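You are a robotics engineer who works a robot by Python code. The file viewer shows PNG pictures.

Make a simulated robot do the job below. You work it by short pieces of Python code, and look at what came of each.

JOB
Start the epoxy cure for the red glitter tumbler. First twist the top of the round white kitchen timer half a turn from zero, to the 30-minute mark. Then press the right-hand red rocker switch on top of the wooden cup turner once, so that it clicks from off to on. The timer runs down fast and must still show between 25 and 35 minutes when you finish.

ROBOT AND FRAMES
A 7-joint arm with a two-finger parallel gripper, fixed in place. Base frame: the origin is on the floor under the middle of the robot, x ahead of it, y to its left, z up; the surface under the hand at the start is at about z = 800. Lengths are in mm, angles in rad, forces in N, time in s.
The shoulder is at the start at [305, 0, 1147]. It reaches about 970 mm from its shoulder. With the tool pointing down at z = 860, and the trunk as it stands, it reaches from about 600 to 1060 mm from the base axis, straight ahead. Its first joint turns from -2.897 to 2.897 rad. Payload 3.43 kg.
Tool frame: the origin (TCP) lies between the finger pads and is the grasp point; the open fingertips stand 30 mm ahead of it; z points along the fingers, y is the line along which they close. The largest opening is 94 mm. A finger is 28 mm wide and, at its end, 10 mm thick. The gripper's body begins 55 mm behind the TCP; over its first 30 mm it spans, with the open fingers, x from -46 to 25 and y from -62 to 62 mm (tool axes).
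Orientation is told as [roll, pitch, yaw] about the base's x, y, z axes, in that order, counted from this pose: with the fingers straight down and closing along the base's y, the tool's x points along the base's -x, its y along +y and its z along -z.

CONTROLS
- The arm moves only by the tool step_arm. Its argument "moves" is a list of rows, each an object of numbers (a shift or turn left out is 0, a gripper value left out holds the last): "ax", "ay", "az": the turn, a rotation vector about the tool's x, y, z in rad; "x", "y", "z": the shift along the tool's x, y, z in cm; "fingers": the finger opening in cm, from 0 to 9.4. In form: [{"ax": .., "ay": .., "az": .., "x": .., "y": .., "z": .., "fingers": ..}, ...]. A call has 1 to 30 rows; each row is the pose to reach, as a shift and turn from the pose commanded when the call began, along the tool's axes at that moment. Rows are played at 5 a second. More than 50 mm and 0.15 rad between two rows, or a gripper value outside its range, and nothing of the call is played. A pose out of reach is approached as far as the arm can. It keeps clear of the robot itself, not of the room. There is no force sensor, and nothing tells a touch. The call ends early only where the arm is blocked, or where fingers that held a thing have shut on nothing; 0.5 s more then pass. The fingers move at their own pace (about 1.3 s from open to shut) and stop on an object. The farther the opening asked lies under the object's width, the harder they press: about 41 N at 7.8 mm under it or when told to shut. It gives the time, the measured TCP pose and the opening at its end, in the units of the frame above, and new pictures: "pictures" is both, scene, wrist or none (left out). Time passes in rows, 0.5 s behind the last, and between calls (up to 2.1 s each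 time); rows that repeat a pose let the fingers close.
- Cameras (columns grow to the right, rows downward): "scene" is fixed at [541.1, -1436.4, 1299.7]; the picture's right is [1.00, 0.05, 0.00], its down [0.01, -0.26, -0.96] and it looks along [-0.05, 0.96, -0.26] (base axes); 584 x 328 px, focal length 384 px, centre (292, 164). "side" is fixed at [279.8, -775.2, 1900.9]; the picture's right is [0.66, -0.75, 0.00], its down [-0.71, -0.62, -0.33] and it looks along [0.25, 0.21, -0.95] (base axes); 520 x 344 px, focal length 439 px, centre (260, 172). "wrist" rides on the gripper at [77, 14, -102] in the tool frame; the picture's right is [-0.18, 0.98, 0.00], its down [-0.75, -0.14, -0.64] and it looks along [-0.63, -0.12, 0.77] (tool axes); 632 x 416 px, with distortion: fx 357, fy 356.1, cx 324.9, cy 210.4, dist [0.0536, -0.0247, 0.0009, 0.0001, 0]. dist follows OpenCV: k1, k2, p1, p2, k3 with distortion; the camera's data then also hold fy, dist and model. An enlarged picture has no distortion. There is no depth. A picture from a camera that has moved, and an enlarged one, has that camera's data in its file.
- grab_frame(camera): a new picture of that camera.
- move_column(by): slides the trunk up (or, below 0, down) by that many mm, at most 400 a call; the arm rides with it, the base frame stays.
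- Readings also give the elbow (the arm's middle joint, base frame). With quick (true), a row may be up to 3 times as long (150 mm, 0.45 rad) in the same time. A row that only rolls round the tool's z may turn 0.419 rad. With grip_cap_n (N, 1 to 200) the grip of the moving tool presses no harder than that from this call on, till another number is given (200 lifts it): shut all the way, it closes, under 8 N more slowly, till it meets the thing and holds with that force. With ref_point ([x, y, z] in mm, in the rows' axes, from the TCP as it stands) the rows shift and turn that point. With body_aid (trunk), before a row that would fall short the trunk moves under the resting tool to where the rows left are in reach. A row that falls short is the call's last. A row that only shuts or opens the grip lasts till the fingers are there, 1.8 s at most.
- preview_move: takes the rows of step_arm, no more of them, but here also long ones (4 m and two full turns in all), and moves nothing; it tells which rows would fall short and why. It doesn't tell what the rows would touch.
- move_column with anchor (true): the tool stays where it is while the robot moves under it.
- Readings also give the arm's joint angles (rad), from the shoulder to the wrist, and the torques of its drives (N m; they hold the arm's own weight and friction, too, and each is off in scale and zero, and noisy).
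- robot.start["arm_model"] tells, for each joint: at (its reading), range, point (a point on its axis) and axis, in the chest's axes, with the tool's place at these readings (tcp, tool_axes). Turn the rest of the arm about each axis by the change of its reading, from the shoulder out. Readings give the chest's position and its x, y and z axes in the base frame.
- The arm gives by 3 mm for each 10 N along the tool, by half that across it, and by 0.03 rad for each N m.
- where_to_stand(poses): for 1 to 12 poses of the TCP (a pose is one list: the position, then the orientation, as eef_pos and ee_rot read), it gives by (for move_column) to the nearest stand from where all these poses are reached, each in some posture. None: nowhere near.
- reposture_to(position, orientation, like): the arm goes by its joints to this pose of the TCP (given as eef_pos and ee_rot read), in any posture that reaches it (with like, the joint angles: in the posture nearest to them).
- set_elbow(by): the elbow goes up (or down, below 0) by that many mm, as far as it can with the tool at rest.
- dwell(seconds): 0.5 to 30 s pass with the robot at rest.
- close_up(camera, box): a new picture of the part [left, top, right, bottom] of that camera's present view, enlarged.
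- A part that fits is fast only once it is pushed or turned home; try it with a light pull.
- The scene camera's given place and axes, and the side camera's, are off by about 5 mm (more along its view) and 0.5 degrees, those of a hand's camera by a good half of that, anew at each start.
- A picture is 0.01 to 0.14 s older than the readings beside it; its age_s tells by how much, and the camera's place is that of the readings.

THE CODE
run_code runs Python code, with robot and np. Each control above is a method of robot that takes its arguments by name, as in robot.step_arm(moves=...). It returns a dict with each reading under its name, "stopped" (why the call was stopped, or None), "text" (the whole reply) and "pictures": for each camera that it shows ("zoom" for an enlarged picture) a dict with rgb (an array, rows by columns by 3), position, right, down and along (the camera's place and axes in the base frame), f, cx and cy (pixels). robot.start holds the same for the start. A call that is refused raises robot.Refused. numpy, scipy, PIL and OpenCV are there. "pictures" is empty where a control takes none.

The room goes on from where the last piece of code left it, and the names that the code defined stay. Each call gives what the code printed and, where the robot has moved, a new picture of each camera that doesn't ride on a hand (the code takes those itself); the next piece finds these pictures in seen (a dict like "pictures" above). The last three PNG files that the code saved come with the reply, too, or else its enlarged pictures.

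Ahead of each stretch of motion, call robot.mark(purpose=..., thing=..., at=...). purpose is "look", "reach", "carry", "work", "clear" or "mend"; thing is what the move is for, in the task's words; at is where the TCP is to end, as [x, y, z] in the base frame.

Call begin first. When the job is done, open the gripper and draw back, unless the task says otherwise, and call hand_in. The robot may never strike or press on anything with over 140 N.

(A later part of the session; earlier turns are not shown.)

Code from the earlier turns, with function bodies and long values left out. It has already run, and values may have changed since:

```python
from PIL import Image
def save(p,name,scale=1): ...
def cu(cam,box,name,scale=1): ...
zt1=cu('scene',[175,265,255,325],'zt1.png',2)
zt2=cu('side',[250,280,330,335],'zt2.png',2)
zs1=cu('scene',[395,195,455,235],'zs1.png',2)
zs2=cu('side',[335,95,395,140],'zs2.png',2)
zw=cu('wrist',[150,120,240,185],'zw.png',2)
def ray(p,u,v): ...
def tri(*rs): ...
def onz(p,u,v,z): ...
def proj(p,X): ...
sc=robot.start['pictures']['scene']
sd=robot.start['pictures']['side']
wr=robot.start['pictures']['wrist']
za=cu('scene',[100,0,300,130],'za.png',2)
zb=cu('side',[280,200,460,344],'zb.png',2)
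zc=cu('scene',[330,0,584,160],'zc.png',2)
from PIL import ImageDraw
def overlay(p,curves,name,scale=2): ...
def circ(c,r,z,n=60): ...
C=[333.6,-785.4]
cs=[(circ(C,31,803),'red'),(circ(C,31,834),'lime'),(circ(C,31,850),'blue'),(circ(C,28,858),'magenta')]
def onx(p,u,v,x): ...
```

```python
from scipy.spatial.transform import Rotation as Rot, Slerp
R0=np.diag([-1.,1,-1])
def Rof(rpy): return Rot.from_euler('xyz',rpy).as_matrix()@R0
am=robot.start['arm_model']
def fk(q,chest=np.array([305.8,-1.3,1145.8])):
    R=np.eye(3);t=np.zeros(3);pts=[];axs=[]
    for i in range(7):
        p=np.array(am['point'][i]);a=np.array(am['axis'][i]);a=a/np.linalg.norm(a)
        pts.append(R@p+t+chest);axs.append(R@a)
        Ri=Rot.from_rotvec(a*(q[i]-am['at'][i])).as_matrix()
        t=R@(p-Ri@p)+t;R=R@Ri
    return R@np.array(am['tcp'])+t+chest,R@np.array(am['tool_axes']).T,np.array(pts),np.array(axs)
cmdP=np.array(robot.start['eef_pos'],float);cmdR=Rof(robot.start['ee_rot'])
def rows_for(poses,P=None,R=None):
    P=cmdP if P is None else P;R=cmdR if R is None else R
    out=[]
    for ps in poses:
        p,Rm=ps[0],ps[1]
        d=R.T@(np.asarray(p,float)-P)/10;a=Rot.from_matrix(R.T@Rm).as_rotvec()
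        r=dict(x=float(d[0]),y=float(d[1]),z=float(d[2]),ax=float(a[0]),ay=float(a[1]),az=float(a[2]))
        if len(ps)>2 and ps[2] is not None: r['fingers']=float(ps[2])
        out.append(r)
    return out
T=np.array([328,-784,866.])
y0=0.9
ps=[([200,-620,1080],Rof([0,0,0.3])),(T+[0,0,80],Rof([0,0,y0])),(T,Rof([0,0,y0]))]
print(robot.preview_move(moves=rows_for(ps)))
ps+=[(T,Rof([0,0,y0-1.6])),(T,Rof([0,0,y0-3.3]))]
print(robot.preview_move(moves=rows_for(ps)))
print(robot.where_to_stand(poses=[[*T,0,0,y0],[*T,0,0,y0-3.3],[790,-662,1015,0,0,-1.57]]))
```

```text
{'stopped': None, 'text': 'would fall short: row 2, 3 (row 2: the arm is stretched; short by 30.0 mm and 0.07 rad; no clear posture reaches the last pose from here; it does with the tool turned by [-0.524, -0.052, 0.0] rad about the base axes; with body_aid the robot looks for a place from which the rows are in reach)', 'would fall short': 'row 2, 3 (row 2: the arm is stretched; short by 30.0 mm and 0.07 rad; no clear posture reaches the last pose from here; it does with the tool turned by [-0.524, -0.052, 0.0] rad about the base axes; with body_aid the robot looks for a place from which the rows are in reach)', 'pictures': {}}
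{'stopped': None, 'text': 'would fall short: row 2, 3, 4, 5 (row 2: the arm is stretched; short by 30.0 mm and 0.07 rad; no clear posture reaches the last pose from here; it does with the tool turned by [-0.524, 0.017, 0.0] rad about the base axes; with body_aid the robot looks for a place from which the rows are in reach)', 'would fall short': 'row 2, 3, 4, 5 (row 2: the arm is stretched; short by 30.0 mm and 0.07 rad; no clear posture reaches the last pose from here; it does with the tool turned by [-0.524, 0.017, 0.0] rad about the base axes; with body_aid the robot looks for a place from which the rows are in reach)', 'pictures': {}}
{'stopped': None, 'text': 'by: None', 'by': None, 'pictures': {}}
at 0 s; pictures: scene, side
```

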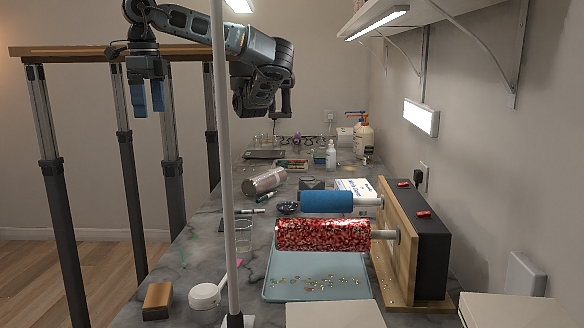

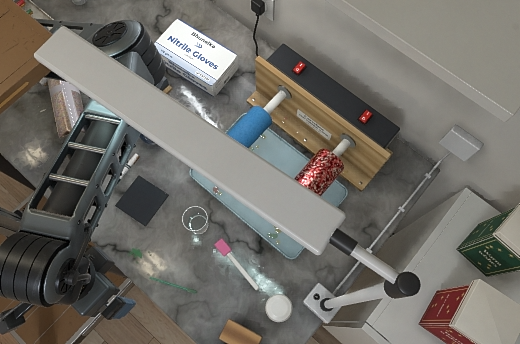

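```python
def Rlean(az,th):
    # tool x points (in plan) to azimuth az; fingers lean by th toward that azimuth
    a=np.radians(az);t=np.radians(th)
    h=np.array([np.cos(a),np.sin(a),0]);up=np.array([0,0,1.])
    z=h*np.sin(t)-up*np.cos(t);x=h*np.cos(t)+up*np.sin(t)
    return np.stack([x,np.cross(z,x),z],1)
TH=18
def gpose(tip,az,back=0):
    R=Rlean(az,TH);return np.asarray(tip,float)-R[:,2]*(30+back),R
def ease(n,ramp=0.25):
    t=(np.arange(2000)+.5)/2000
    v=np.minimum(1,np.minimum(t,1-t)/ramp);s=np.cumsum(v);s/=s[-1]
    return np.array([s[int(round(2000*(i+1)/n))-1] for i in range(n)])
def ik_path(poses,q):
    q=np.array(q,float);out=[]
    for ps in poses:
        for it in range(60):
            p,R,pts,axs=fk(q)
            e=np.r_[(ps[0]-p)/300,Rot.from_matrix(ps[1]@R.T).as_rotvec()]
            if np.linalg.norm(e)<1e-4:break
            J=np.r_[np.cross(axs,p-pts).T/300,axs.T]
            q+=J.T@np.linalg.solve(J@J.T+1e-3*np.eye(6),e)*0.5
        out.append((q.copy(),pts[3],pts[5],np.linalg.norm(e)))
    return out
tip=np.array([329,-784.5,840.])
AZ0=319
Pp,Rp=gpose(tip,AZ0,60)
s=ease(24)
sl=Slerp([0,1],Rot.from_matrix([cmdR,Rp]))
c1=cmdP+(Pp-cmdP)*0.35;c2=Pp-Rp[:,2]*90
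bez=lambda a,b,c,d,t:(1-t)**3*a+3*t*(1-t)**2*b+3*t*t*(1-t)*c+t**3*d
path1=[(bez(cmdP,c1,c2,Pp,t),sl(t).as_matrix(),9.4-1.2*t) for t in s]
rest=[gpose(tip,a) for a in np.linspace(AZ0,AZ0-100,6)]
for (q,el,wri,e),ps in zip(ik_path(path1+rest,robot.start['joint angles']),path1+rest): print(q.round(2),el.round(),wri.round(),ps[0].round(),round(e,4))
print(robot.preview_move(moves=rows_for(path1+rest))['text'])
Rs=Rlean(180,-42);Ps=np.array([790,-662,980])-Rs@[14,0,30]
print(Ps,robot.preview_move(moves=rows_for(path1[3::4]+rest+[([340,-700,1020],Rlean(200,0)),(Ps+[-20,0,60],Rs),(Ps,Rs)]))['text'])
print('tumbler end',tri(ray(sc,690/2.5,585/2.5),ray(wr,728/2.5,628/2.5)), 'top edge',[(lambda o,d:(o+d*(-655-o[1])/d[1]).round(1))(*ray(sc,u/2.5,545/2.5)) for u in (695,920)])
print('glass rim',tri(ray(sc,603/2.5,558/2.5),ray(sd,488/2.5,547/2.5)))
```

```text
[1.11 1.93 1.33 1.43 1.23 1.85 0.5 ] [ 436. -351. 1299.] [ 157. -550. 1409.] [ 157. -550. 1204.] 0.0001
[1.11 1.93 1.33 1.43 1.24 1.84 0.48] [ 438. -351. 1297.] [ 160. -552. 1405.] [ 159. -553. 1200.] 0.0001
[1.1  1.92 1.34 1.43 1.25 1.82 0.43] [ 441. -351. 1295.] [ 164. -556. 1398.] [ 163. -558. 1193.] 0.0001
[1.09 1.91 1.36 1.43 1.27 1.79 0.37] [ 445. -351. 1291.] [ 170. -561. 1389.] [ 168. -566. 1184.] 0.0001
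[1.08 1.9  1.38 1.43 1.29 1.76 0.29] [ 450. -351. 1286.] [ 178. -568. 1376.] [ 176. -577. 1172.] 0.0001
[1.07 1.89 1.41 1.43 1.32 1.72 0.2 ] [ 455. -352. 1280.] [ 187. -577. 1361.] [ 185. -590. 1157.] 0.0001
[1.06 1.87 1.44 1.42 1.35 1.68 0.1 ] [ 459. -352. 1273.] [ 196. -587. 1345.] [ 194. -605. 1141.] 0.0001
[ 1.05  1.86  1.47  1.4   1.38  1.65 -0.  ] [ 462. -354. 1266.] [ 205. -597. 1328.] [ 205. -620. 1124.] 0.0001
[ 1.05  1.84  1.5   1.38  1.42  1.61 -0.11] [ 463. -355. 1259.] [ 214. -608. 1312.] [ 215. -635. 1108.] 0.0001
[ 1.05  1.83  1.53  1.35  1.45  1.58 -0.21] [ 464. -357. 1251.] [ 222. -619. 1295.] [ 225. -650. 1093.] 0.0001
[ 1.06  1.81  1.55  1.32  1.48  1.55 -0.31] [ 463. -360. 1244.] [ 229. -630. 1279.] [ 235. -665. 1077.] 0.0001
[ 1.07  1.79  1.58  1.29  1.51  1.52 -0.42] [ 460. -363. 1236.] [ 235. -642. 1262.] [ 244. -679. 1061.] 0.0001
[ 1.08  1.77  1.61  1.25  1.55  1.5  -0.52] [ 457. -366. 1228.] [ 241. -653. 1246.] [ 254. -693. 1045.] 0.0001
[ 1.09  1.76  1.63  1.2   1.58  1.48 -0.63] [ 453. -370. 1219.] [ 246. -664. 1230.] [ 263. -706. 1030.] 0.0001
[ 1.11  1.74  1.66  1.16  1.6   1.46 -0.74] [ 447. -374. 1210.] [ 250. -674. 1213.] [ 271. -719. 1014.] 0.0001
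[ 1.13  1.72  1.68  1.11  1.63  1.44 -0.85] [ 440. -378. 1201.] [ 254. -685. 1198.] [ 279. -730.  999.] 0.0001
[ 1.15  1.69  1.7   1.05  1.65  1.43 -0.95] [ 433. -381. 1192.] [ 257. -694. 1182.] [ 287. -740.  984.] 0.0001
[ 1.17  1.67  1.72  1.    1.68  1.42 -1.06] [ 424. -385. 1183.] [ 259. -703. 1166.] [ 293. -749.  969.] 0.0001
[ 1.19  1.65  1.73  0.95  1.69  1.41 -1.16] [ 416. -388. 1174.] [ 260. -711. 1152.] [ 299. -756.  956.] 0.0001
[ 1.21  1.64  1.74  0.91  1.71  1.4  -1.25] [ 409. -391. 1167.] [ 260. -716. 1140.] [ 302. -761.  945.] 0.0001
[ 1.23  1.62  1.75  0.88  1.72  1.4  -1.31] [ 404. -392. 1162.] [ 260. -720. 1132.] [ 305. -763.  936.] 0.0001
[ 1.24  1.61  1.75  0.85  1.72  1.4  -1.36] [ 400. -393. 1158.] [ 260. -723. 1126.] [ 307. -765.  930.] 0.0001
[ 1.24  1.61  1.76  0.84  1.73  1.4  -1.39] [ 398. -394. 1156.] [ 260. -724. 1122.] [ 308. -766.  927.] 0.0001
[ 1.25  1.61  1.76  0.84  1.73  1.4  -1.4 ] [ 397. -394. 1155.] [ 260. -725. 1121.] [ 308. -766.  926.] 0.0001
[ 1.29  1.52  1.78  0.69  1.75  1.31 -1.33] [ 378. -397. 1119.] [ 274. -737. 1064.] [ 322. -778.  869.] 0.0001
[ 1.2   1.53  1.77  0.84  1.75  1.23 -1.04] [ 416. -388. 1122.] [ 294. -721. 1063.] [ 325. -776.  869.] 0.0001
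[ 1.13  1.52  1.74  0.91  1.71  1.16 -0.68] [ 441. -380. 1119.] [ 318. -713. 1063.] [ 328. -775.  869.] 0.0001
[ 1.1   1.5   1.69  0.9   1.63  1.13 -0.26] [ 454. -375. 1113.] [ 343. -713. 1063.] [ 331. -775.  869.] 0.0001
[1.1  1.47 1.63 0.81 1.54 1.15 0.21] [ 450. -375. 1104.] [ 366. -722. 1063.] [ 334. -777.  869.] 0.0001
[1.17 1.45 1.56 0.62 1.44 1.24 0.71] [ 425. -384. 1099.] [ 385. -739. 1063.] [ 336. -779.  869.] 0.0001
every row is in reach
[ 780.33010937 -662.         1011.66217325] every row is in reach
tumbler end (array([ 464.2, -658.6,  924.2]), [0.2, 0.2]) top edge [array([ 468.9, -655. ,  961.2]), array([ 665.3, -655. ,  965.7])]
glass rim (array([ 356.7, -504.1,  878.7]), [0.1, 0.1])
at 0 s; pictures: scene, side
```

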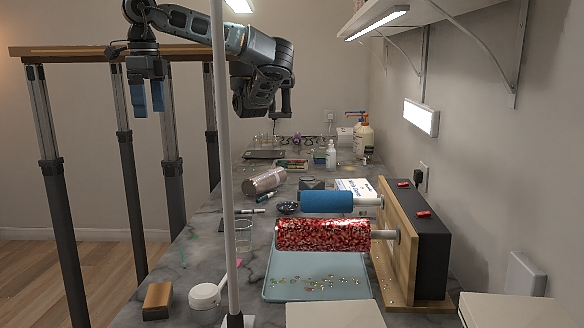

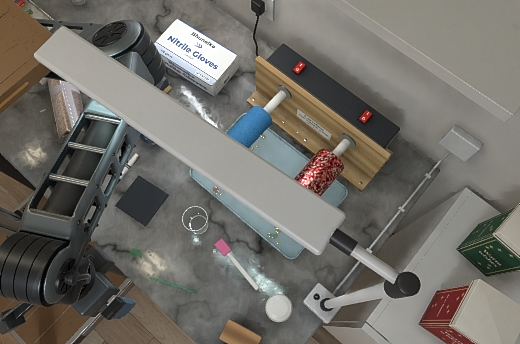

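```python
def go(poses,**kw):
    global cmdP,cmdR,last
    r=robot.step_arm(moves=rows_for(poses),**kw)
    last=r
    cmdP=np.array(poses[-1][0],float);cmdR=poses[-1][1].copy()
    print(r['text']);print('stopped',r['stopped'])
    print('cmd',cmdP.round(1),'err',(np.array(r['eef_pos'])-cmdP).round(1),Rot.from_matrix(Rof(r['ee_rot'])@cmdR.T).as_rotvec().round(4))
    return r
robot.mark(purpose='reach',thing='top of the white kitchen timer',at=[float(v) for v in Pp])
r1=go(path1,pictures='wrist')
w1=r1['pictures']['wrist'];save(w1,'w.png',2)
a1=cu('scene',[150,225,260,325],'a1.png',2)
b1=cu('side',[220,255,340,344],'b1.png',2)
```

```text
time_s: 5.8
eef_pos: [305.8, -765.8, 928.4]
ee_rot: [0.002, 0.317, 2.426]
grip_width: 84.1
joint angles: [1.246, 1.625, 1.777, 0.855, 1.712, 1.393, -1.415]
joint torques: [2.2, 28.74, -4.02, -2.03, 0.15, 0.29, -0.5]
elbow: [395.5, -392.1, 1160.6]
joints allow a turn about the tool's z of: [4.363, -1.571]
trunk travel left (down, up): [-262.0, 228.0]
chest position: [305.8, -1.6, 1145.8]
chest axes: [[1.0, 0.0, -0.0011], [0.0, 1.0, 0.0012], [0.0011, -0.0012, 1.0]]
stopped None
cmd [ 308.  -766.3  925.6] err [-2.2  0.5  2.8] [-0.0033 -0.0009 -0.0006]
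a1.png (328, 584, 3) {'position': array([  541.1, -1436.4,  1299.7]), 'right': array([0.9986, 0.0528, 0.    ]), 'down': array([ 0.014 , -0.2641, -0.9644]), 'along': array([-0.0509,  0.963 , -0.2645]), 'f': 1259.0, 'cx': 577.4, 'cy': -200.1, 'age_s': 0.076}
b1.png (344, 520, 3) {'position': array([ 279.8, -775.2, 1900.9]), 'right': array([ 0.6563, -0.7545,  0.    ]), 'down': array([-0.713 , -0.6203, -0.3269]), 'along': array([ 0.2466,  0.2146, -0.9451]), 'f': 1696.3, 'cx': 182.7, 'cy': -320.8, 'age_s': 0.076}
at 6 s; pictures: scene, side, w.png, a1.png, b1.png
```

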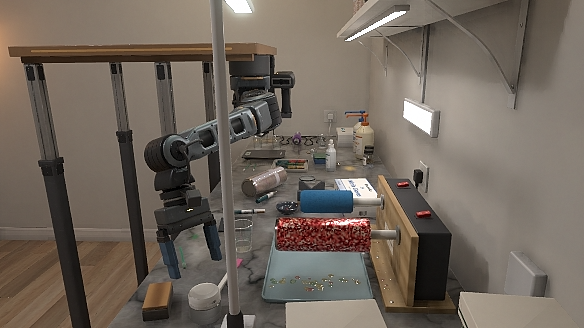

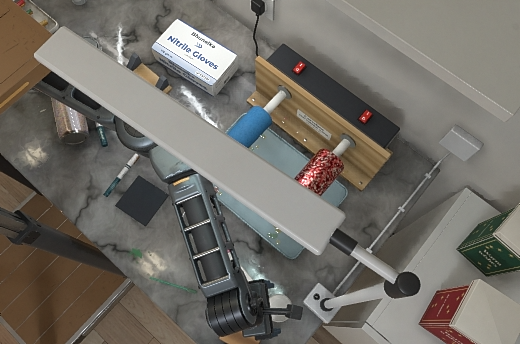

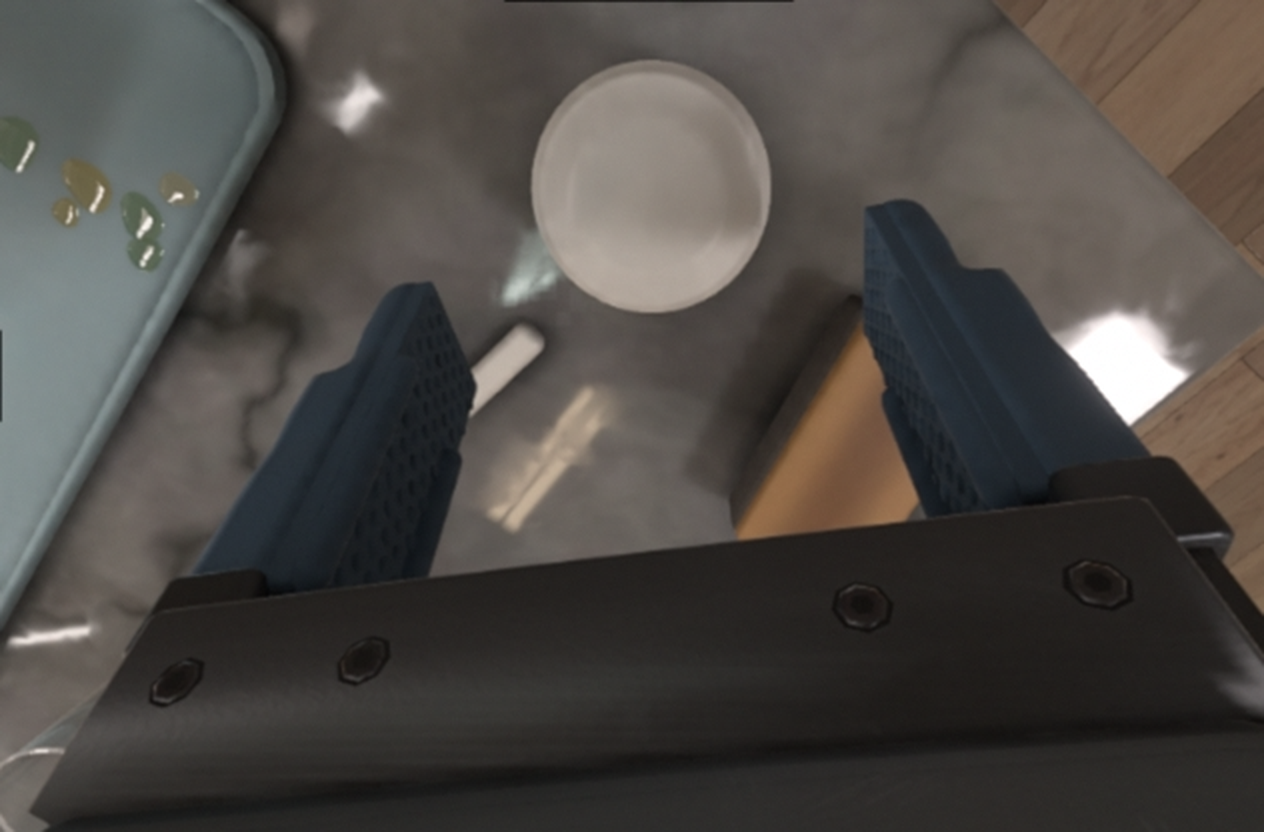

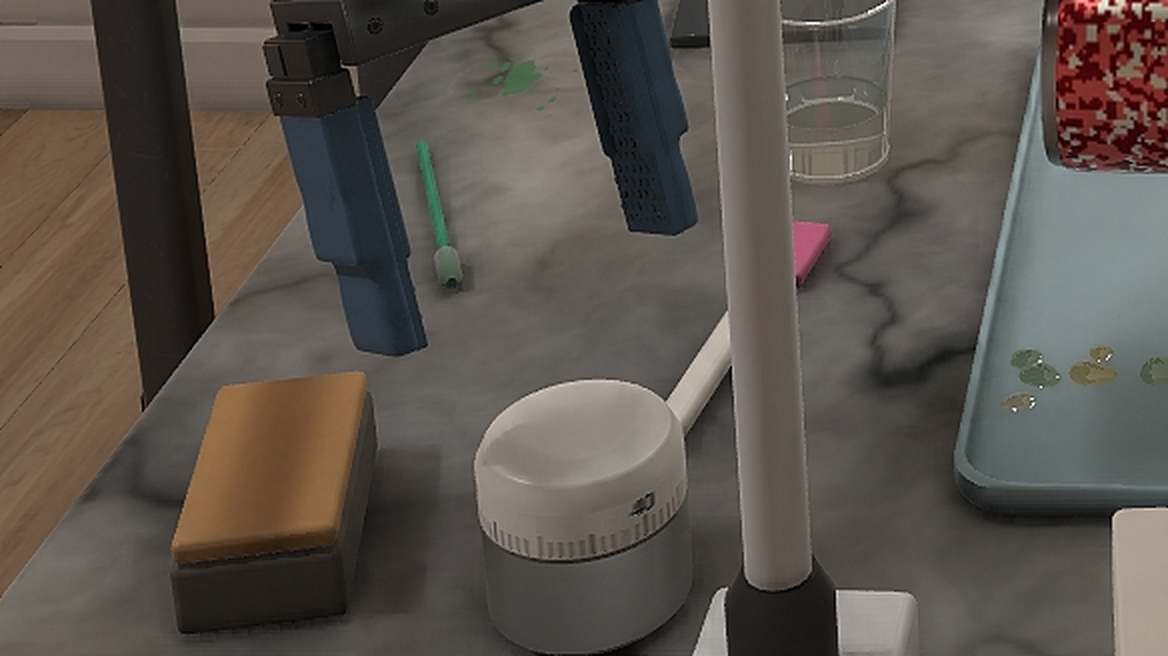

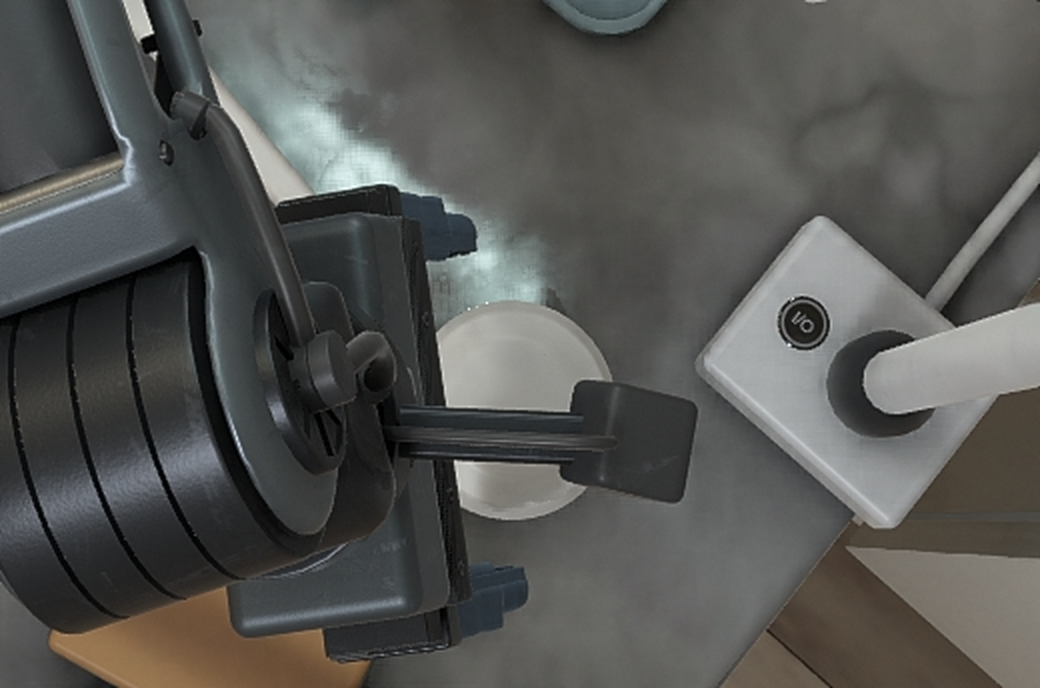

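```python
def fingers(r,hw=14):
    P=np.array(r['eef_pos']);R=Rof(r['ee_rot']);g=r['grip_width']/2
    pts=[]
    for sy in(-1,1):
        for x in np.linspace(-hw,hw,8): pts.append([x,sy*g,30])
        for sx in(-1,1):
            for z in np.linspace(0,30,7): pts.append([sx*hw,sy*g,z])
            for y in (3.3,6.6,10): pts.append([sx*hw,sy*(g+y),30])
    return P+np.array(pts)@R.T
a2=cu('scene',[160,245,235,315],'a2.png')
c2_=cu('wrist',[180,10,480,220],'c2.png')
b2=cu('side',[250,275,310,340],'b2.png')
F=fingers(r1)
overlay(a2,[(F,'yellow')],'o1.png',3);overlay(b2,[(F,'yellow')],'o2.png',3);overlay(c2_,[(F,'yellow'),(circ([329,-784.5],31,848),'red')],'o3.png',2)
```

```text
a2.png (328, 584, 3) {'position': array([  541.1, -1436.4,  1299.7]), 'right': array([0.9986, 0.0528, 0.    ]), 'down': array([ 0.014 , -0.2641, -0.9644]), 'along': array([-0.0509,  0.963 , -0.2645]), 'f': 1798.5, 'cx': 734.8, 'cy': -379.5, 'age_s': 0.076}
c2.png (415, 632, 3) {'position': array([ 328. , -804. , 1049.9]), 'right': array([-0.7776, -0.6263, -0.0559]), 'down': array([-0.5979,  0.709 ,  0.3741]), 'along': array([-0.1946,  0.3243, -0.9257]), 'f': 712.4, 'cx': 306.0, 'cy': 395.7, 'age_s': 0.076}
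b2.png (344, 520, 3) {'position': array([ 279.8, -775.2, 1900.9]), 'right': array([ 0.6563, -0.7545,  0.    ]), 'down': array([-0.713 , -0.6203, -0.3269]), 'along': array([ 0.2466,  0.2146, -0.9451]), 'f': 2322.7, 'cx': 154.2, 'cy': -545.1, 'age_s': 0.076}
at 6 s; pictures: o1.png, o2.png, o3.png
```

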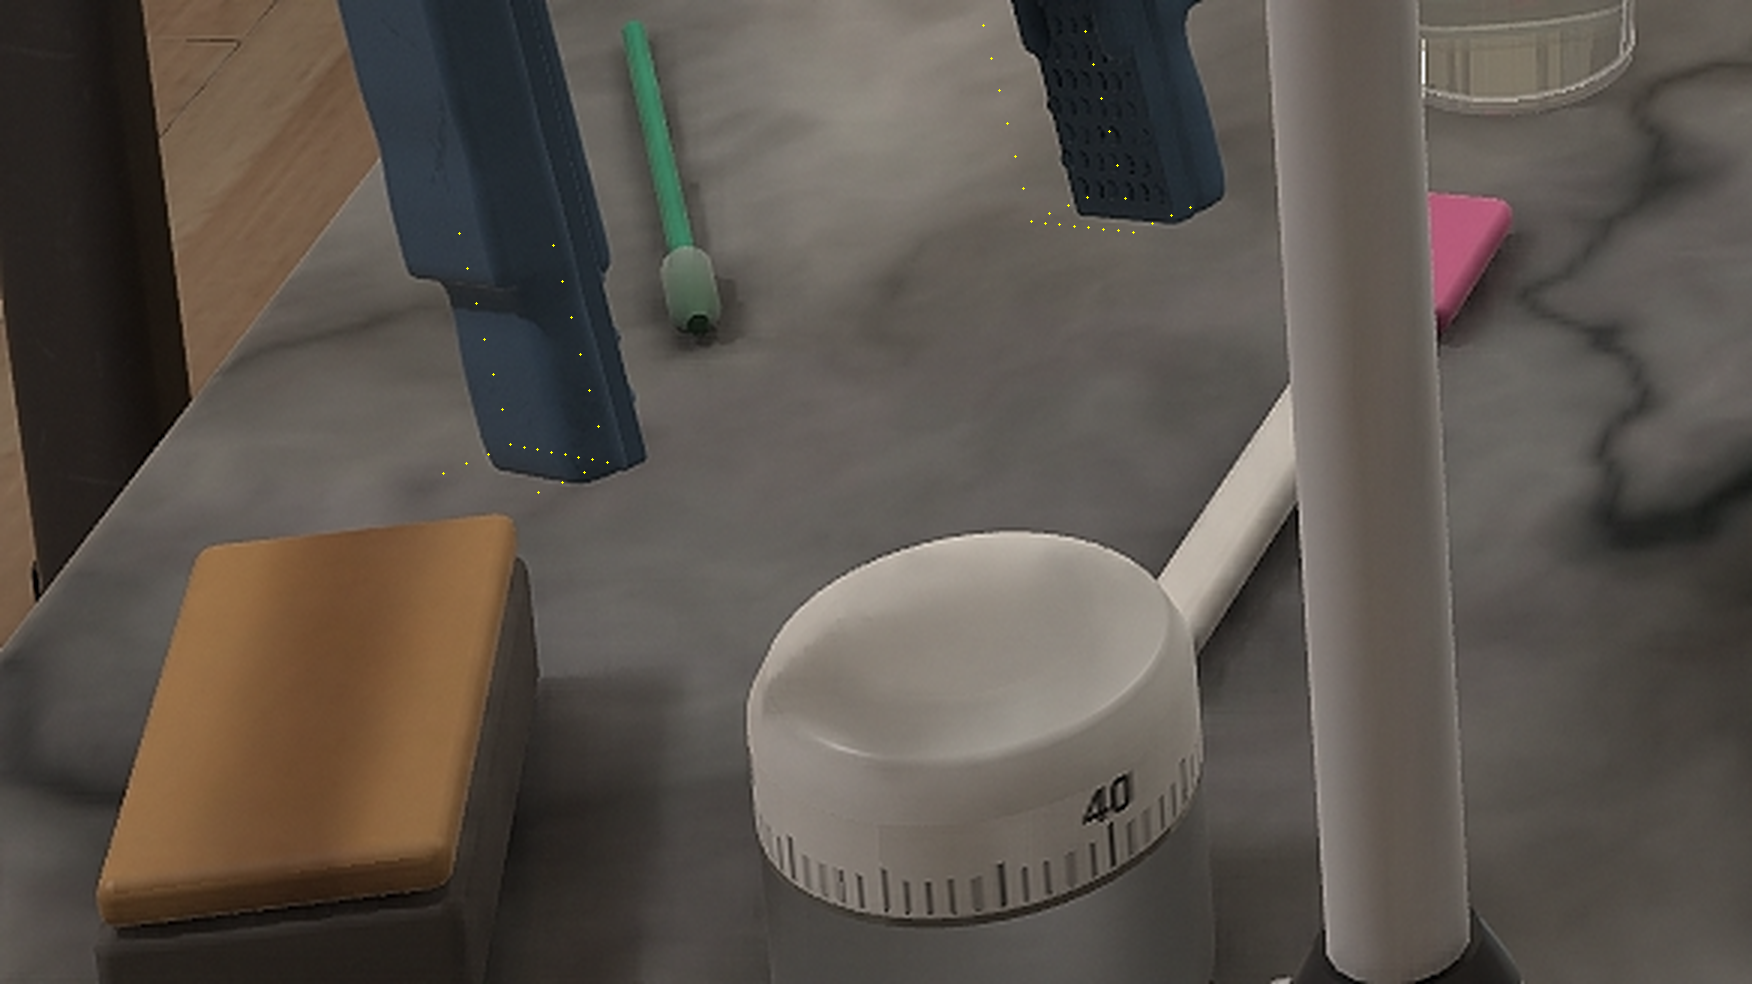

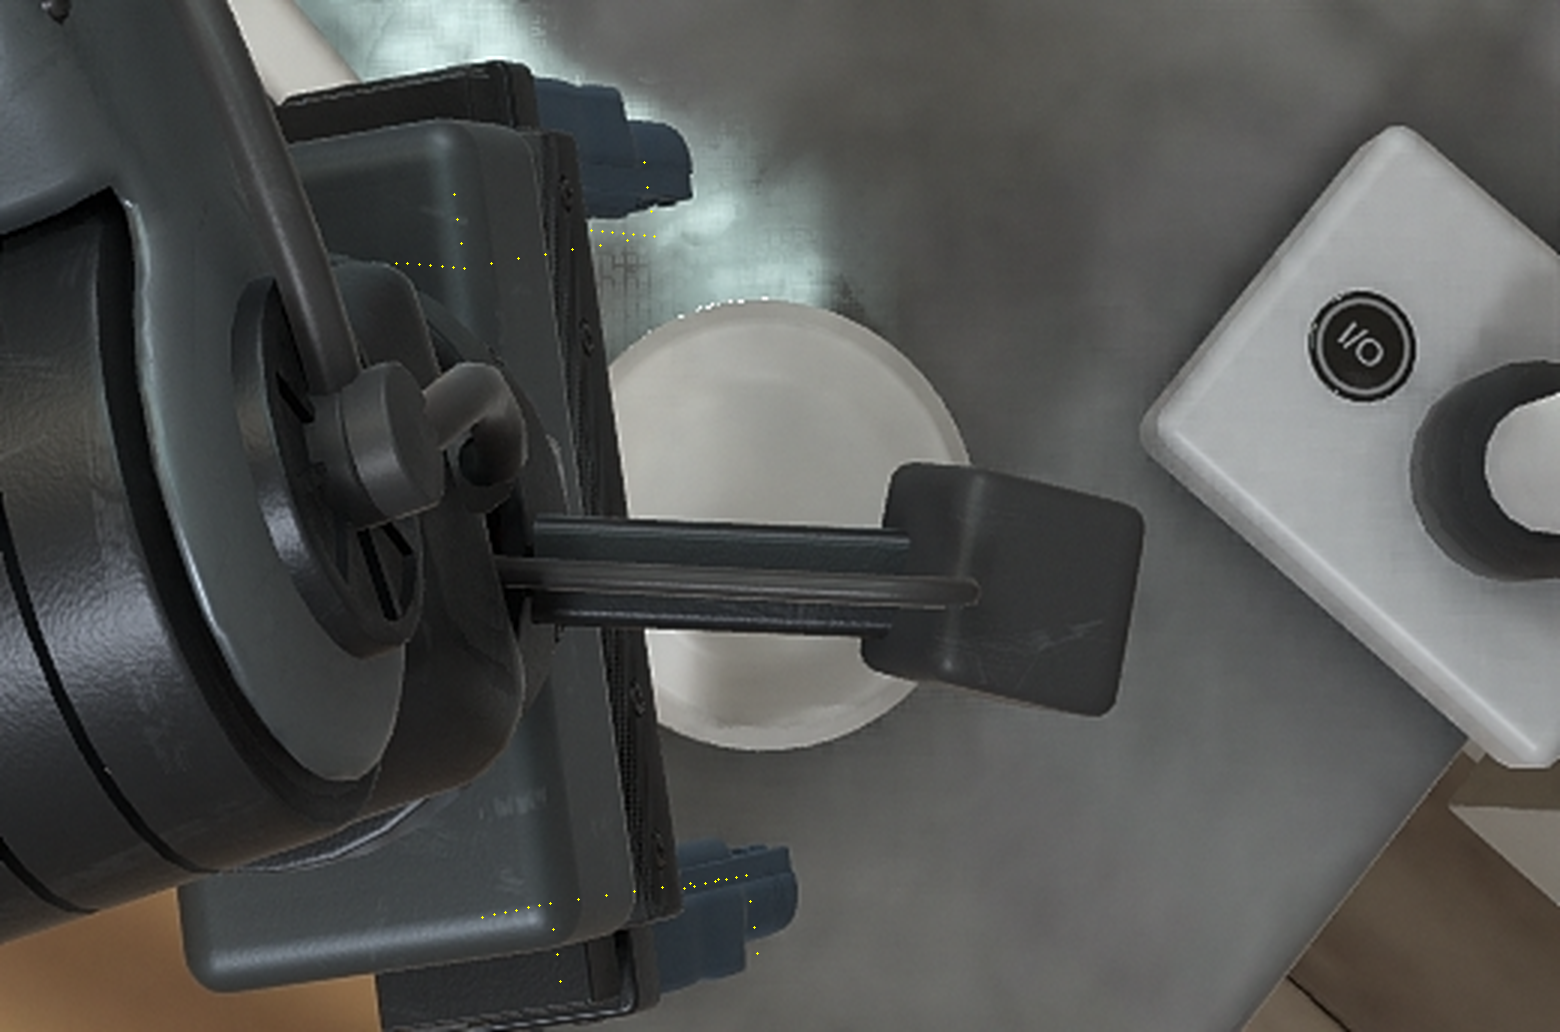

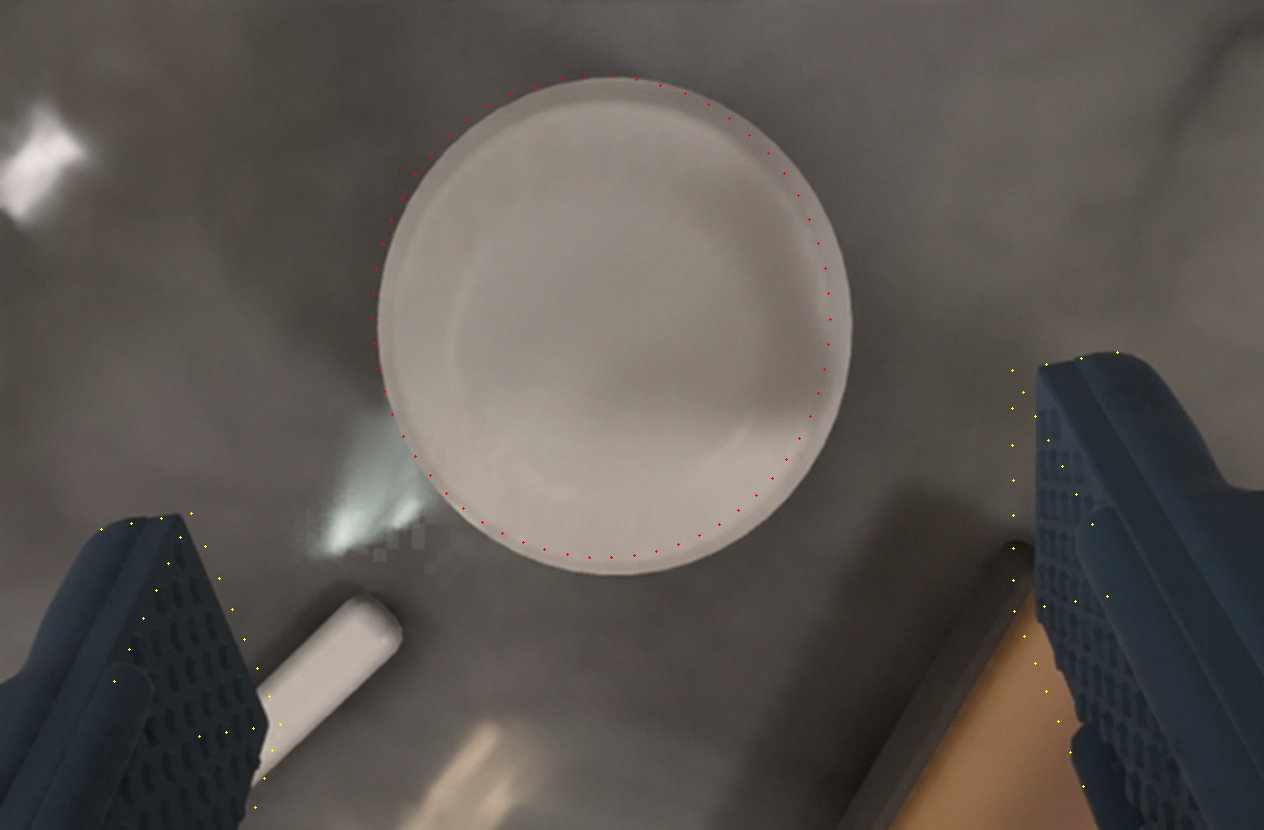

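```python
P=np.array(r1['eef_pos']);R=Rof(r1['ee_rot'])
fa=tri(ray(a2,647/3,459/3),ray(b2,789/3,848/3));fb=tri(ray(a2,1172/3,222/3),ray(b2,693/3,199/3))
print(fa,fb,np.linalg.norm(fa[0]-fb[0]))
off=(fa[0]+fb[0])/2-(P+R@[13.7,0,30]);print('offset of fixed cams',off)
from scipy.optimize import least_squares
def fitc(p,uv,z,s):
    X=np.array([onz(p,u/s,v/s,z)[:2] for u,v in uv])
    f=least_squares(lambda c:np.linalg.norm(X-c[:2],axis=1)-c[2],[330,-785,31]);return f.x.round(1),np.abs(f.fun).max().round(2)
sideo=[(212,350),(552,352),(382,174),(382,528),(262,226),(503,228),(503,476),(262,475)]
wro=[(378,325),(852,325),(615,77),(615,575),(447,151),(783,151),(783,501),(447,501)]
for z in (848,852,856): print(z,'side',fitc(zt2,sideo,z,2),'wrist',fitc(c2_,wro,z,2))
seam=[(757,835),(790,880),(850,908),(930,918),(1000,910),(1060,892),(1120,864),(1170,826),(1198,790)]
for z in (834,836,838,840): print(z,'seam',fitc(a2,seam,z,3))
seamw=[(400,299),(450,270),(500,255),(550,251),(600,256),(650,269),(700,290),(780,342),(820,385),(850,428),(872,478)]
for z in (832,836,840): print(z,'seam wrist0',fitc(zw,seamw,z,2))
```

```text
(array([ 301.5, -814.4,  906.3]), [0.1, 0.1]) (array([ 357. , -749.9,  906.6]), [0.6, 0.6]) 85.09165646524929
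offset of fixed cams [ 6.60745318 -1.62926965  2.28465936]
848 side (array([ 334.3, -785.4,   31.1]), np.float64(0.23)) wrist (array([ 326.8, -784.7,   32.2]), np.float64(0.12))
852 side (array([ 334.1, -785.4,   30.9]), np.float64(0.18)) wrist (array([ 326.8, -785. ,   31.5]), np.float64(0.09))
856 side (array([ 333.9, -785.3,   30.8]), np.float64(0.22)) wrist (array([ 326.8, -785.4,   30.9]), np.float64(0.1))
834 seam (array([ 331.8, -778.5,   31.5]), np.float64(0.38))
836 seam (array([ 332.7, -781.3,   31.3]), np.float64(0.4))
838 seam (array([ 333.7, -784.1,   31.2]), np.float64(0.39))
840 seam (array([ 334.5, -787. ,   31. ]), np.float64(0.39))
832 seam wrist0 (array([ 328.1, -785.1,   31.8]), np.float64(0.18))
836 seam wrist0 (array([ 326. , -783. ,   31.5]), np.float64(0.18))
840 seam wrist0 (array([ 323.9, -780.9,   31.3]), np.float64(0.18))
at 6 s; pictures: none, as the robot has not moved
```

```python
cmdP=np.array(r1['eef_pos'],float)
tip=np.array([327.3,-784.3,840.5])
Pg,Rg=gpose(tip,AZ0)
robot.mark(purpose='reach',thing='top of the white kitchen timer',at=[float(v) for v in Pg])
P0=cmdP.copy()
r2=go([(P0+(Pg-P0)*t,Rg,8.2-0.6*t) for t in ease(6,0.35)],pictures='wrist')
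a3=cu('scene',[165,260,245,325],'a3.png',2)
c3=cu('wrist',[150,40,520,300],'c3.png',2)
```

```text
time_s: 7.4
eef_pos: [319.2, -779.8, 869.2]
ee_rot: [0.0, 0.313, 2.425]
grip_width: 77.1
joint angles: [1.293, 1.532, 1.796, 0.702, 1.733, 1.311, -1.337]
joint torques: [0.8, 29.76, -3.19, -1.16, 0.34, 0.19, -0.55]
elbow: [378.3, -395.8, 1123.6]
joints allow a turn about the tool's z of: [4.363, -1.571]
trunk travel left (down, up): [-262.0, 228.0]
chest position: [305.9, -1.6, 1145.8]
chest axes: [[1.0, 0.0, -0.0011], [0.0, 1.0, 0.0012], [0.0011, -0.0012, 1.0]]
stopped None
cmd [ 320.3 -778.2  869. ] err [-1.1 -1.6  0.2] [ 0.0008  0.0009 -0.001 ]
a3.png (328, 584, 3) {'position': array([  541.1, -1436.4,  1299.7]), 'right': array([0.9986, 0.0528, 0.    ]), 'down': array([ 0.014 , -0.2641, -0.9644]), 'along': array([-0.0509,  0.963 , -0.2645]), 'f': 1936.9, 'cx': 731.0, 'cy': -484.4, 'age_s': 0.085}
c3.png (415, 632, 3) {'position': array([ 342.9, -816.6,  990.2]), 'right': array([-0.7778, -0.6261, -0.0555]), 'down': array([-0.5968,  0.7078,  0.3779]), 'along': array([-0.1974,  0.327 , -0.9242]), 'f': 572.9, 'cx': 300.3, 'cy': 271.4, 'age_s': 0.086}
at 7 s; pictures: scene, side, a3.png, c3.png
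```

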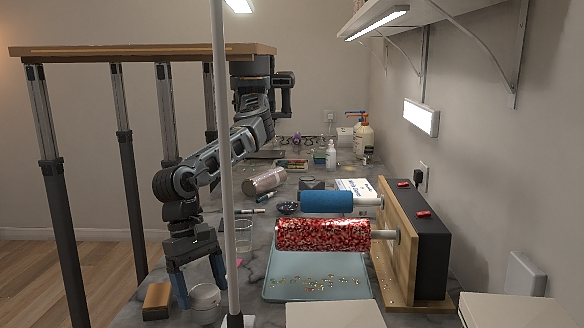

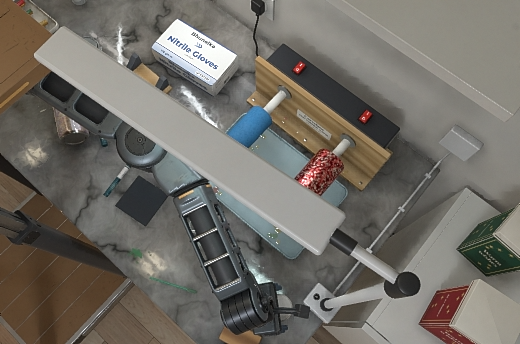

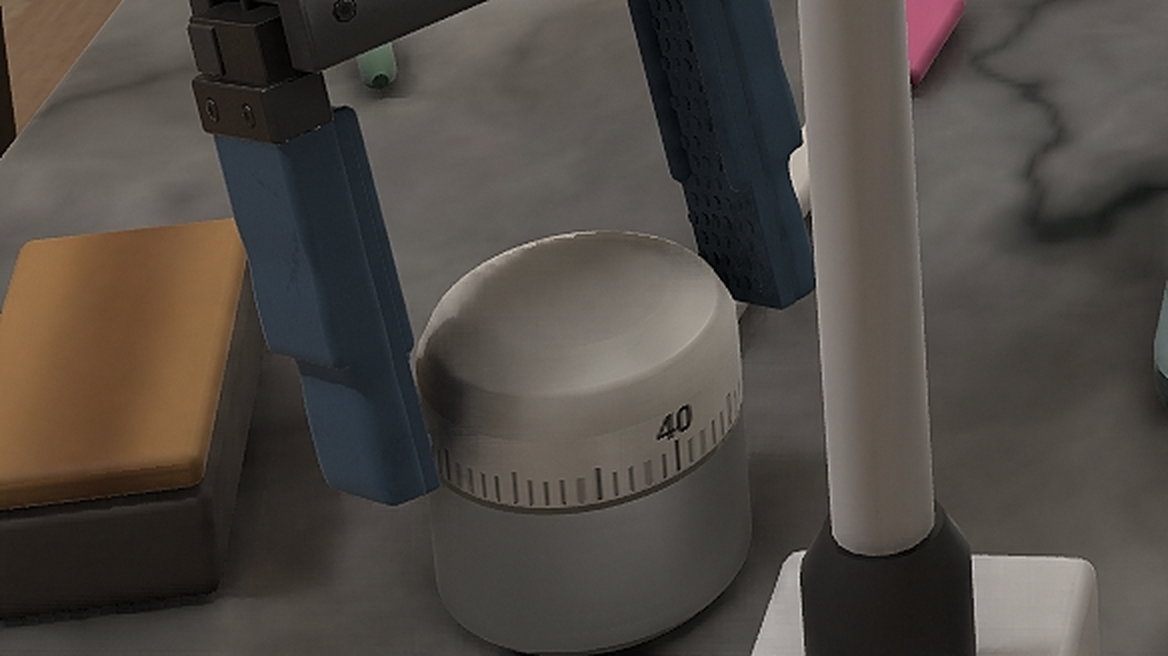

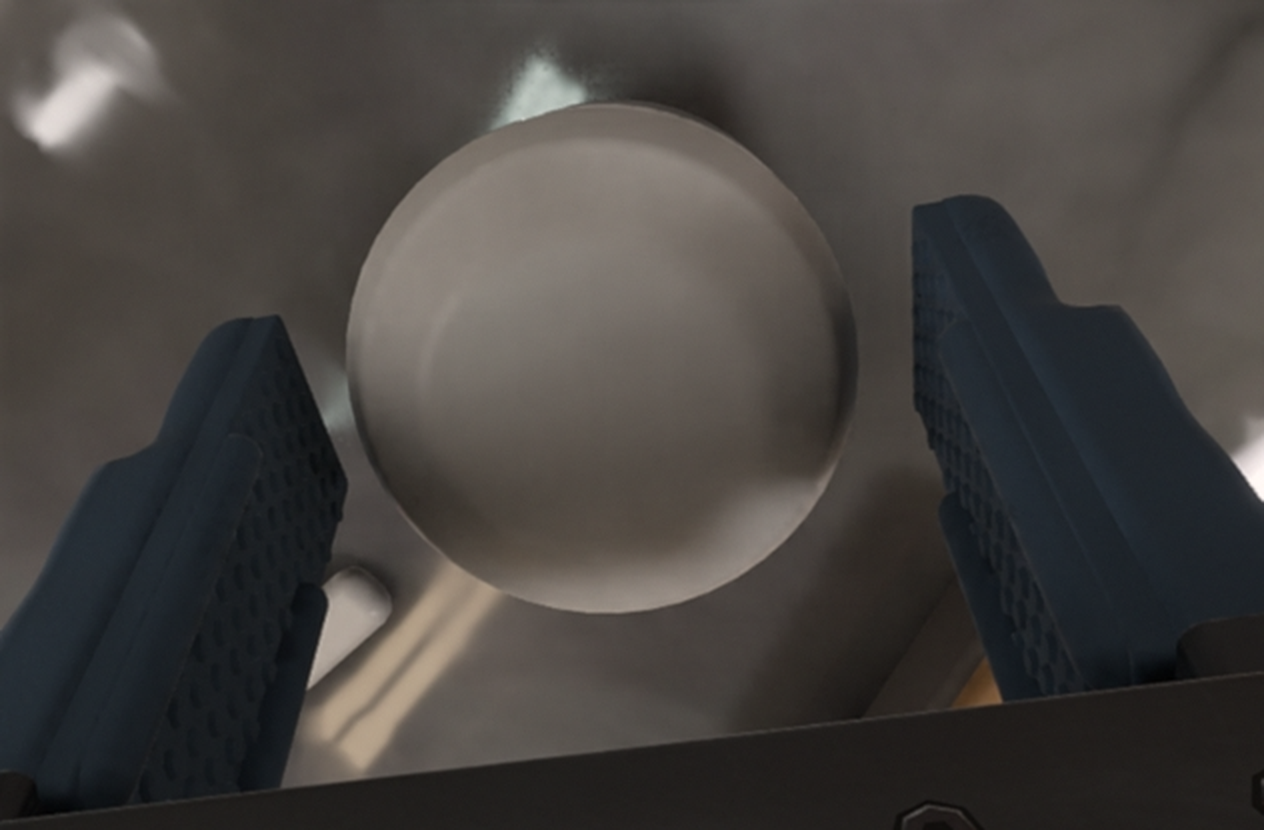

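```python
import cv2
print(fitc(c3,[(346,362),(858,355),(605,613),(605,104),(421,180),(784,178),(784,537),(422,540)],853,2))
fl=onz(c3,277/2,315/2,845);fr=onz(c3,913/2,206/2,845);print(fl,fr,np.linalg.norm(fl-fr),'tip centre',(fl+fr)/2-Rg[:,0]*13.7)
def unwrap(p,name,c=(334,-785.3),r=31,z0=828,z1=860,a0=205,a1=375,k=8):
    az=np.arange(a0,a1,1/k);zz=np.arange(z1,z0,-0.541/k)
    A,Z=np.meshgrid(np.radians(az),zz)
    X=np.stack([c[0]+r*np.cos(A),c[1]+r*np.sin(A),Z],-1)
    uv=(proj(p,X)-0.5).astype(np.float32)
    im=Image.fromarray(cv2.remap(p['rgb'],uv[...,0],uv[...,1],cv2.INTER_CUBIC));d=ImageDraw.Draw(im)
    for a in range((a0//10+1)*10,a1,10):
        d.line([((a-a0)*k,im.height-110),((a-a0)*k,im.height-80)],fill='yellow');d.text(((a-a0)*k-8,im.height-75),str(a),fill='yellow')
    im.save(name);return im
u0=cu('scene',[180,275,235,330],'u0.png');unwrap(u0,'un0.png');overlay(u0,[(circ((334,-785.3),31,838.8),'lime'),(circ((334,-785.3),30.5,808),'red')],'u0.png')
```

```text
(array([ 327.2, -784.7,   31.4]), np.float64(0.32))
[ 363.7 -763.   845. ] [ 310.5 -823.8  845. ] 80.7891081767833 tip centre [ 327.26653094 -784.85189576  840.76646718]
Traceback (most recent call last):
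  File "code12", line 13, in <module>
    u0=cu('scene',[180,275,235,330],'u0.png');unwrap(u0,'un0.png');overlay(u0,[(circ((334,-785.3),31,838.8),'lime'),(circ((334,-785.3),30.5,808),'red')],'u0.png')
  File "code2", line 2, in cu
    r=robot.close_up(camera=cam,box=box)
Refused: 330 is not a number from 0 to 328
at 7 s; pictures: none, as the robot has not moved
```

```python
UB=[180,273,235,328]
u0=cu('scene',UB,'u0.png');unwrap(u0,'un0.png')
AZ1=AZ0-94
robot.mark(purpose='work',thing='top of the white kitchen timer',at=[float(v) for v in gpose(tip,AZ1)[0]])
ps=[(Pg,Rg,0.0)]
for i,t in enumerate(ease(15,0.22)):
    p,Rm=gpose(tip-[0,0,min(1.0,0.5*(i+1))],AZ0+(AZ1-AZ0)*t);ps.append((p,Rm,0.0))
r3=go(ps,grip_cap_n=25,pictures='wrist')
u1=cu('scene',UB,'u1.png',2);unwrap(u1,'un1.png')
```

```text
u0.png (328, 584, 3) {'position': array([  541.1, -1436.4,  1299.7]), 'right': array([0.9986, 0.0528, 0.    ]), 'down': array([ 0.014 , -0.2641, -0.9644]), 'along': array([-0.0509,  0.963 , -0.2645]), 'f': 2289.0, 'cx': 795.9, 'cy': -650.0, 'age_s': 0.085}
time_s: 12.1
eef_pos: [336.5, -776.7, 869.9]
ee_rot: [0.0, 0.316, 0.788]
grip_width: 60.9
joint angles: [1.131, 1.464, 1.595, 0.717, 1.461, 1.201, 0.541]
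joint torques: [1.29, 27.7, -4.24, -0.35, -0.22, 0.16, -0.52]
elbow: [439.1, -379.8, 1103.9]
joints allow a turn about the tool's z of: [2.443, -3.491]
trunk travel left (down, up): [-262.0, 228.0]
chest position: [305.9, -1.5, 1145.7]
chest axes: [[1.0, 0.0, -0.0012], [0.0, 1.0, 0.0011], [0.0012, -0.0011, 1.0]]
stopped None
cmd [ 333.9 -777.7  868. ] err [2.6 1.  1.9] [-0.0013  0.0013  0.0026]
u1.png (328, 584, 3) {'position': array([  541.1, -1436.4,  1299.7]), 'right': array([0.9986, 0.0528, 0.    ]), 'down': array([ 0.014 , -0.2641, -0.9644]), 'along': array([-0.0509,  0.963 , -0.2645]), 'f': 2289.0, 'cx': 795.9, 'cy': -650.0, 'age_s': 0.089}
at 12 s; pictures: scene, side, un0.png, u1.png, un1.png
```

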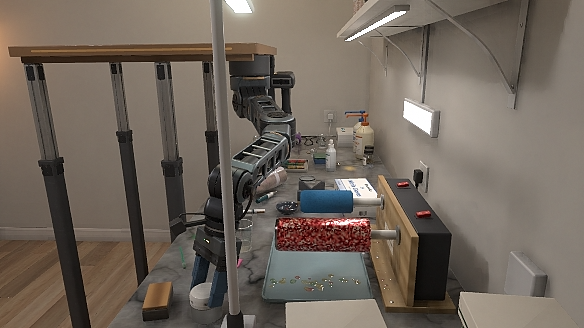

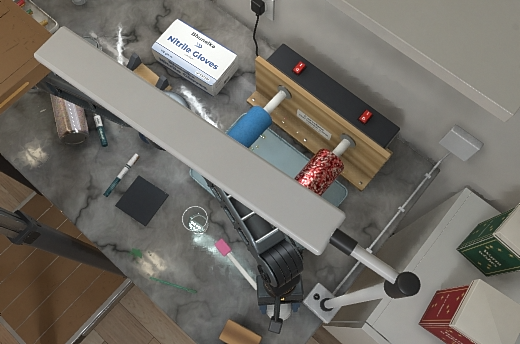

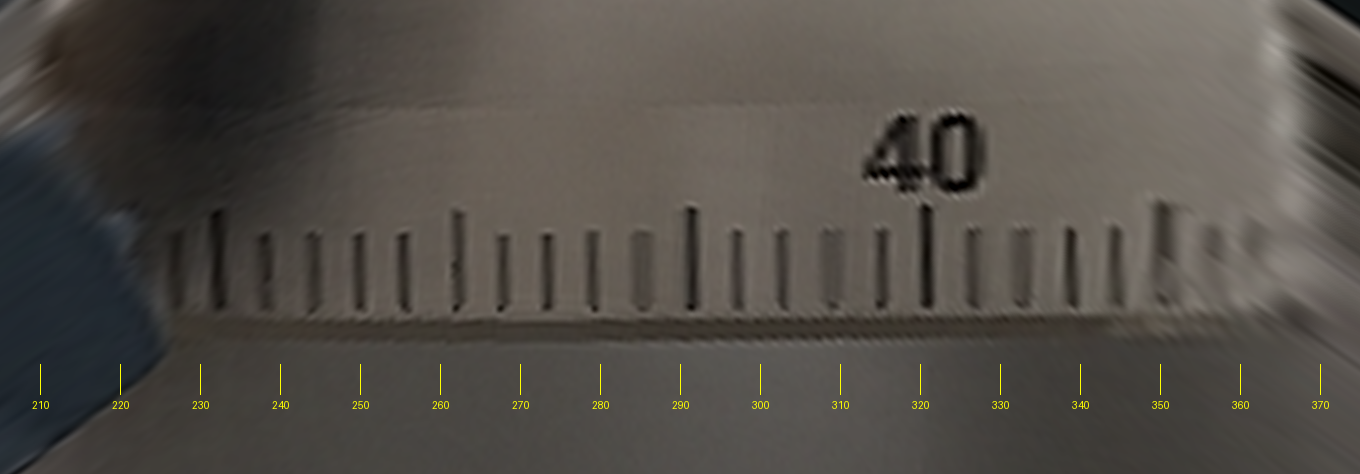

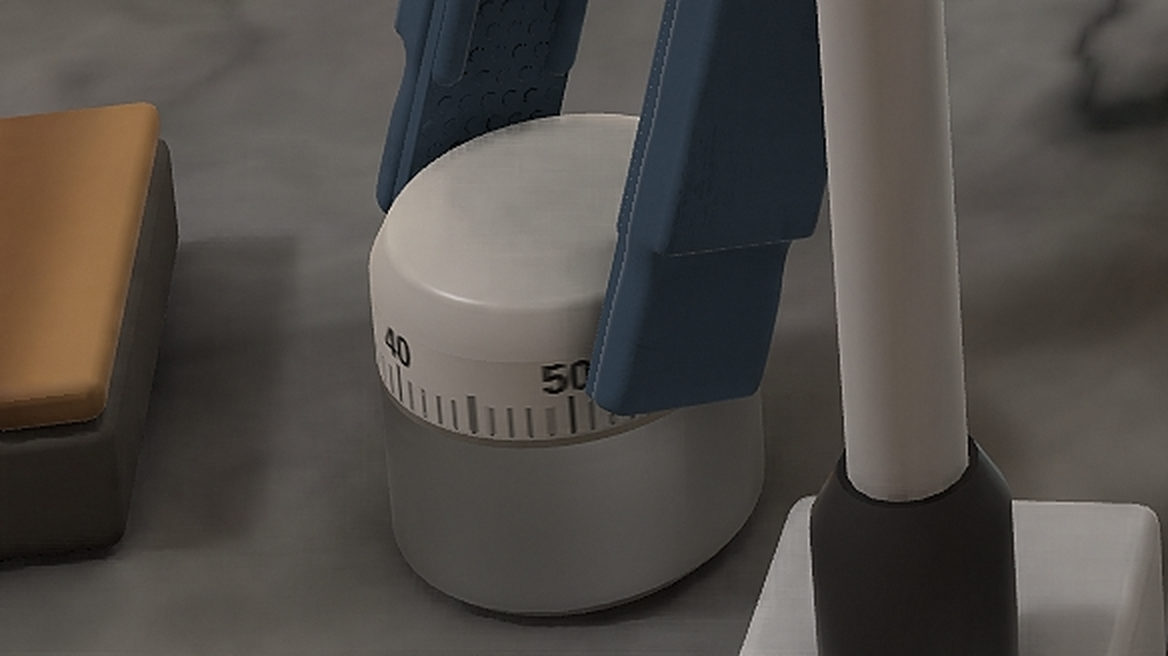

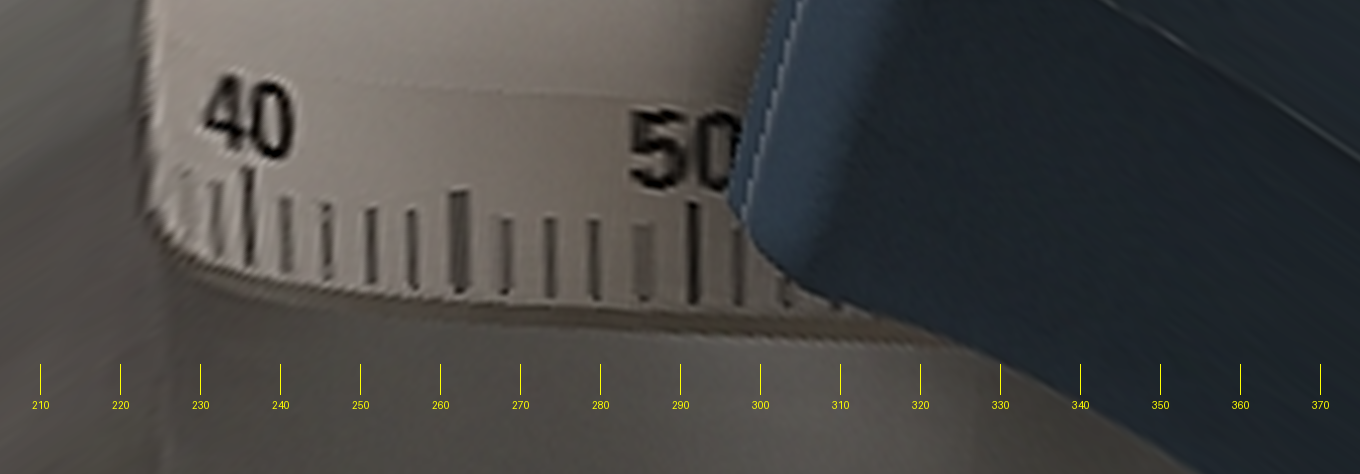

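```python
c4=cu('wrist',[150,40,520,300],'c4.png',2)
print('pointer',onz(zw,874/2,468/2,835), np.degrees(np.arctan2(*(onz(zw,874/2,468/2,835)[:2]-[326.5,-783.5])[::-1])))
print(fitc(u1,[(385,392),(420,420),(470,436),(530,441),(580,437),(630,425),(670,410)],838.8,2))
b4=cu('side',[255,285,305,335],'b4.png',2)
```

```text
c4.png (415, 632, 3) {'position': array([ 295.7, -797.4,  990.7]), 'right': array([-0.5718,  0.8186, -0.0543]), 'down': array([0.7478, 0.5473, 0.3756]), 'along': array([ 0.3372,  0.1741, -0.9251]), 'f': 572.9, 'cx': 300.3, 'cy': 271.4, 'age_s': 0.09}
pointer [ 329.8 -751.4  835. ] 84.13039955698528
(array([ 336.4, -783.1,   32.6]), np.float64(0.13))
b4.png (344, 520, 3) {'position': array([ 279.8, -775.2, 1900.9]), 'right': array([ 0.6563, -0.7545,  0.    ]), 'down': array([-0.713 , -0.6203, -0.3269]), 'along': array([ 0.2466,  0.2146, -0.9451]), 'f': 3019.5, 'cx': 122.4, 'cy': -777.4, 'age_s': 0.089}
at 12 s; pictures: c4.png, b4.png
```

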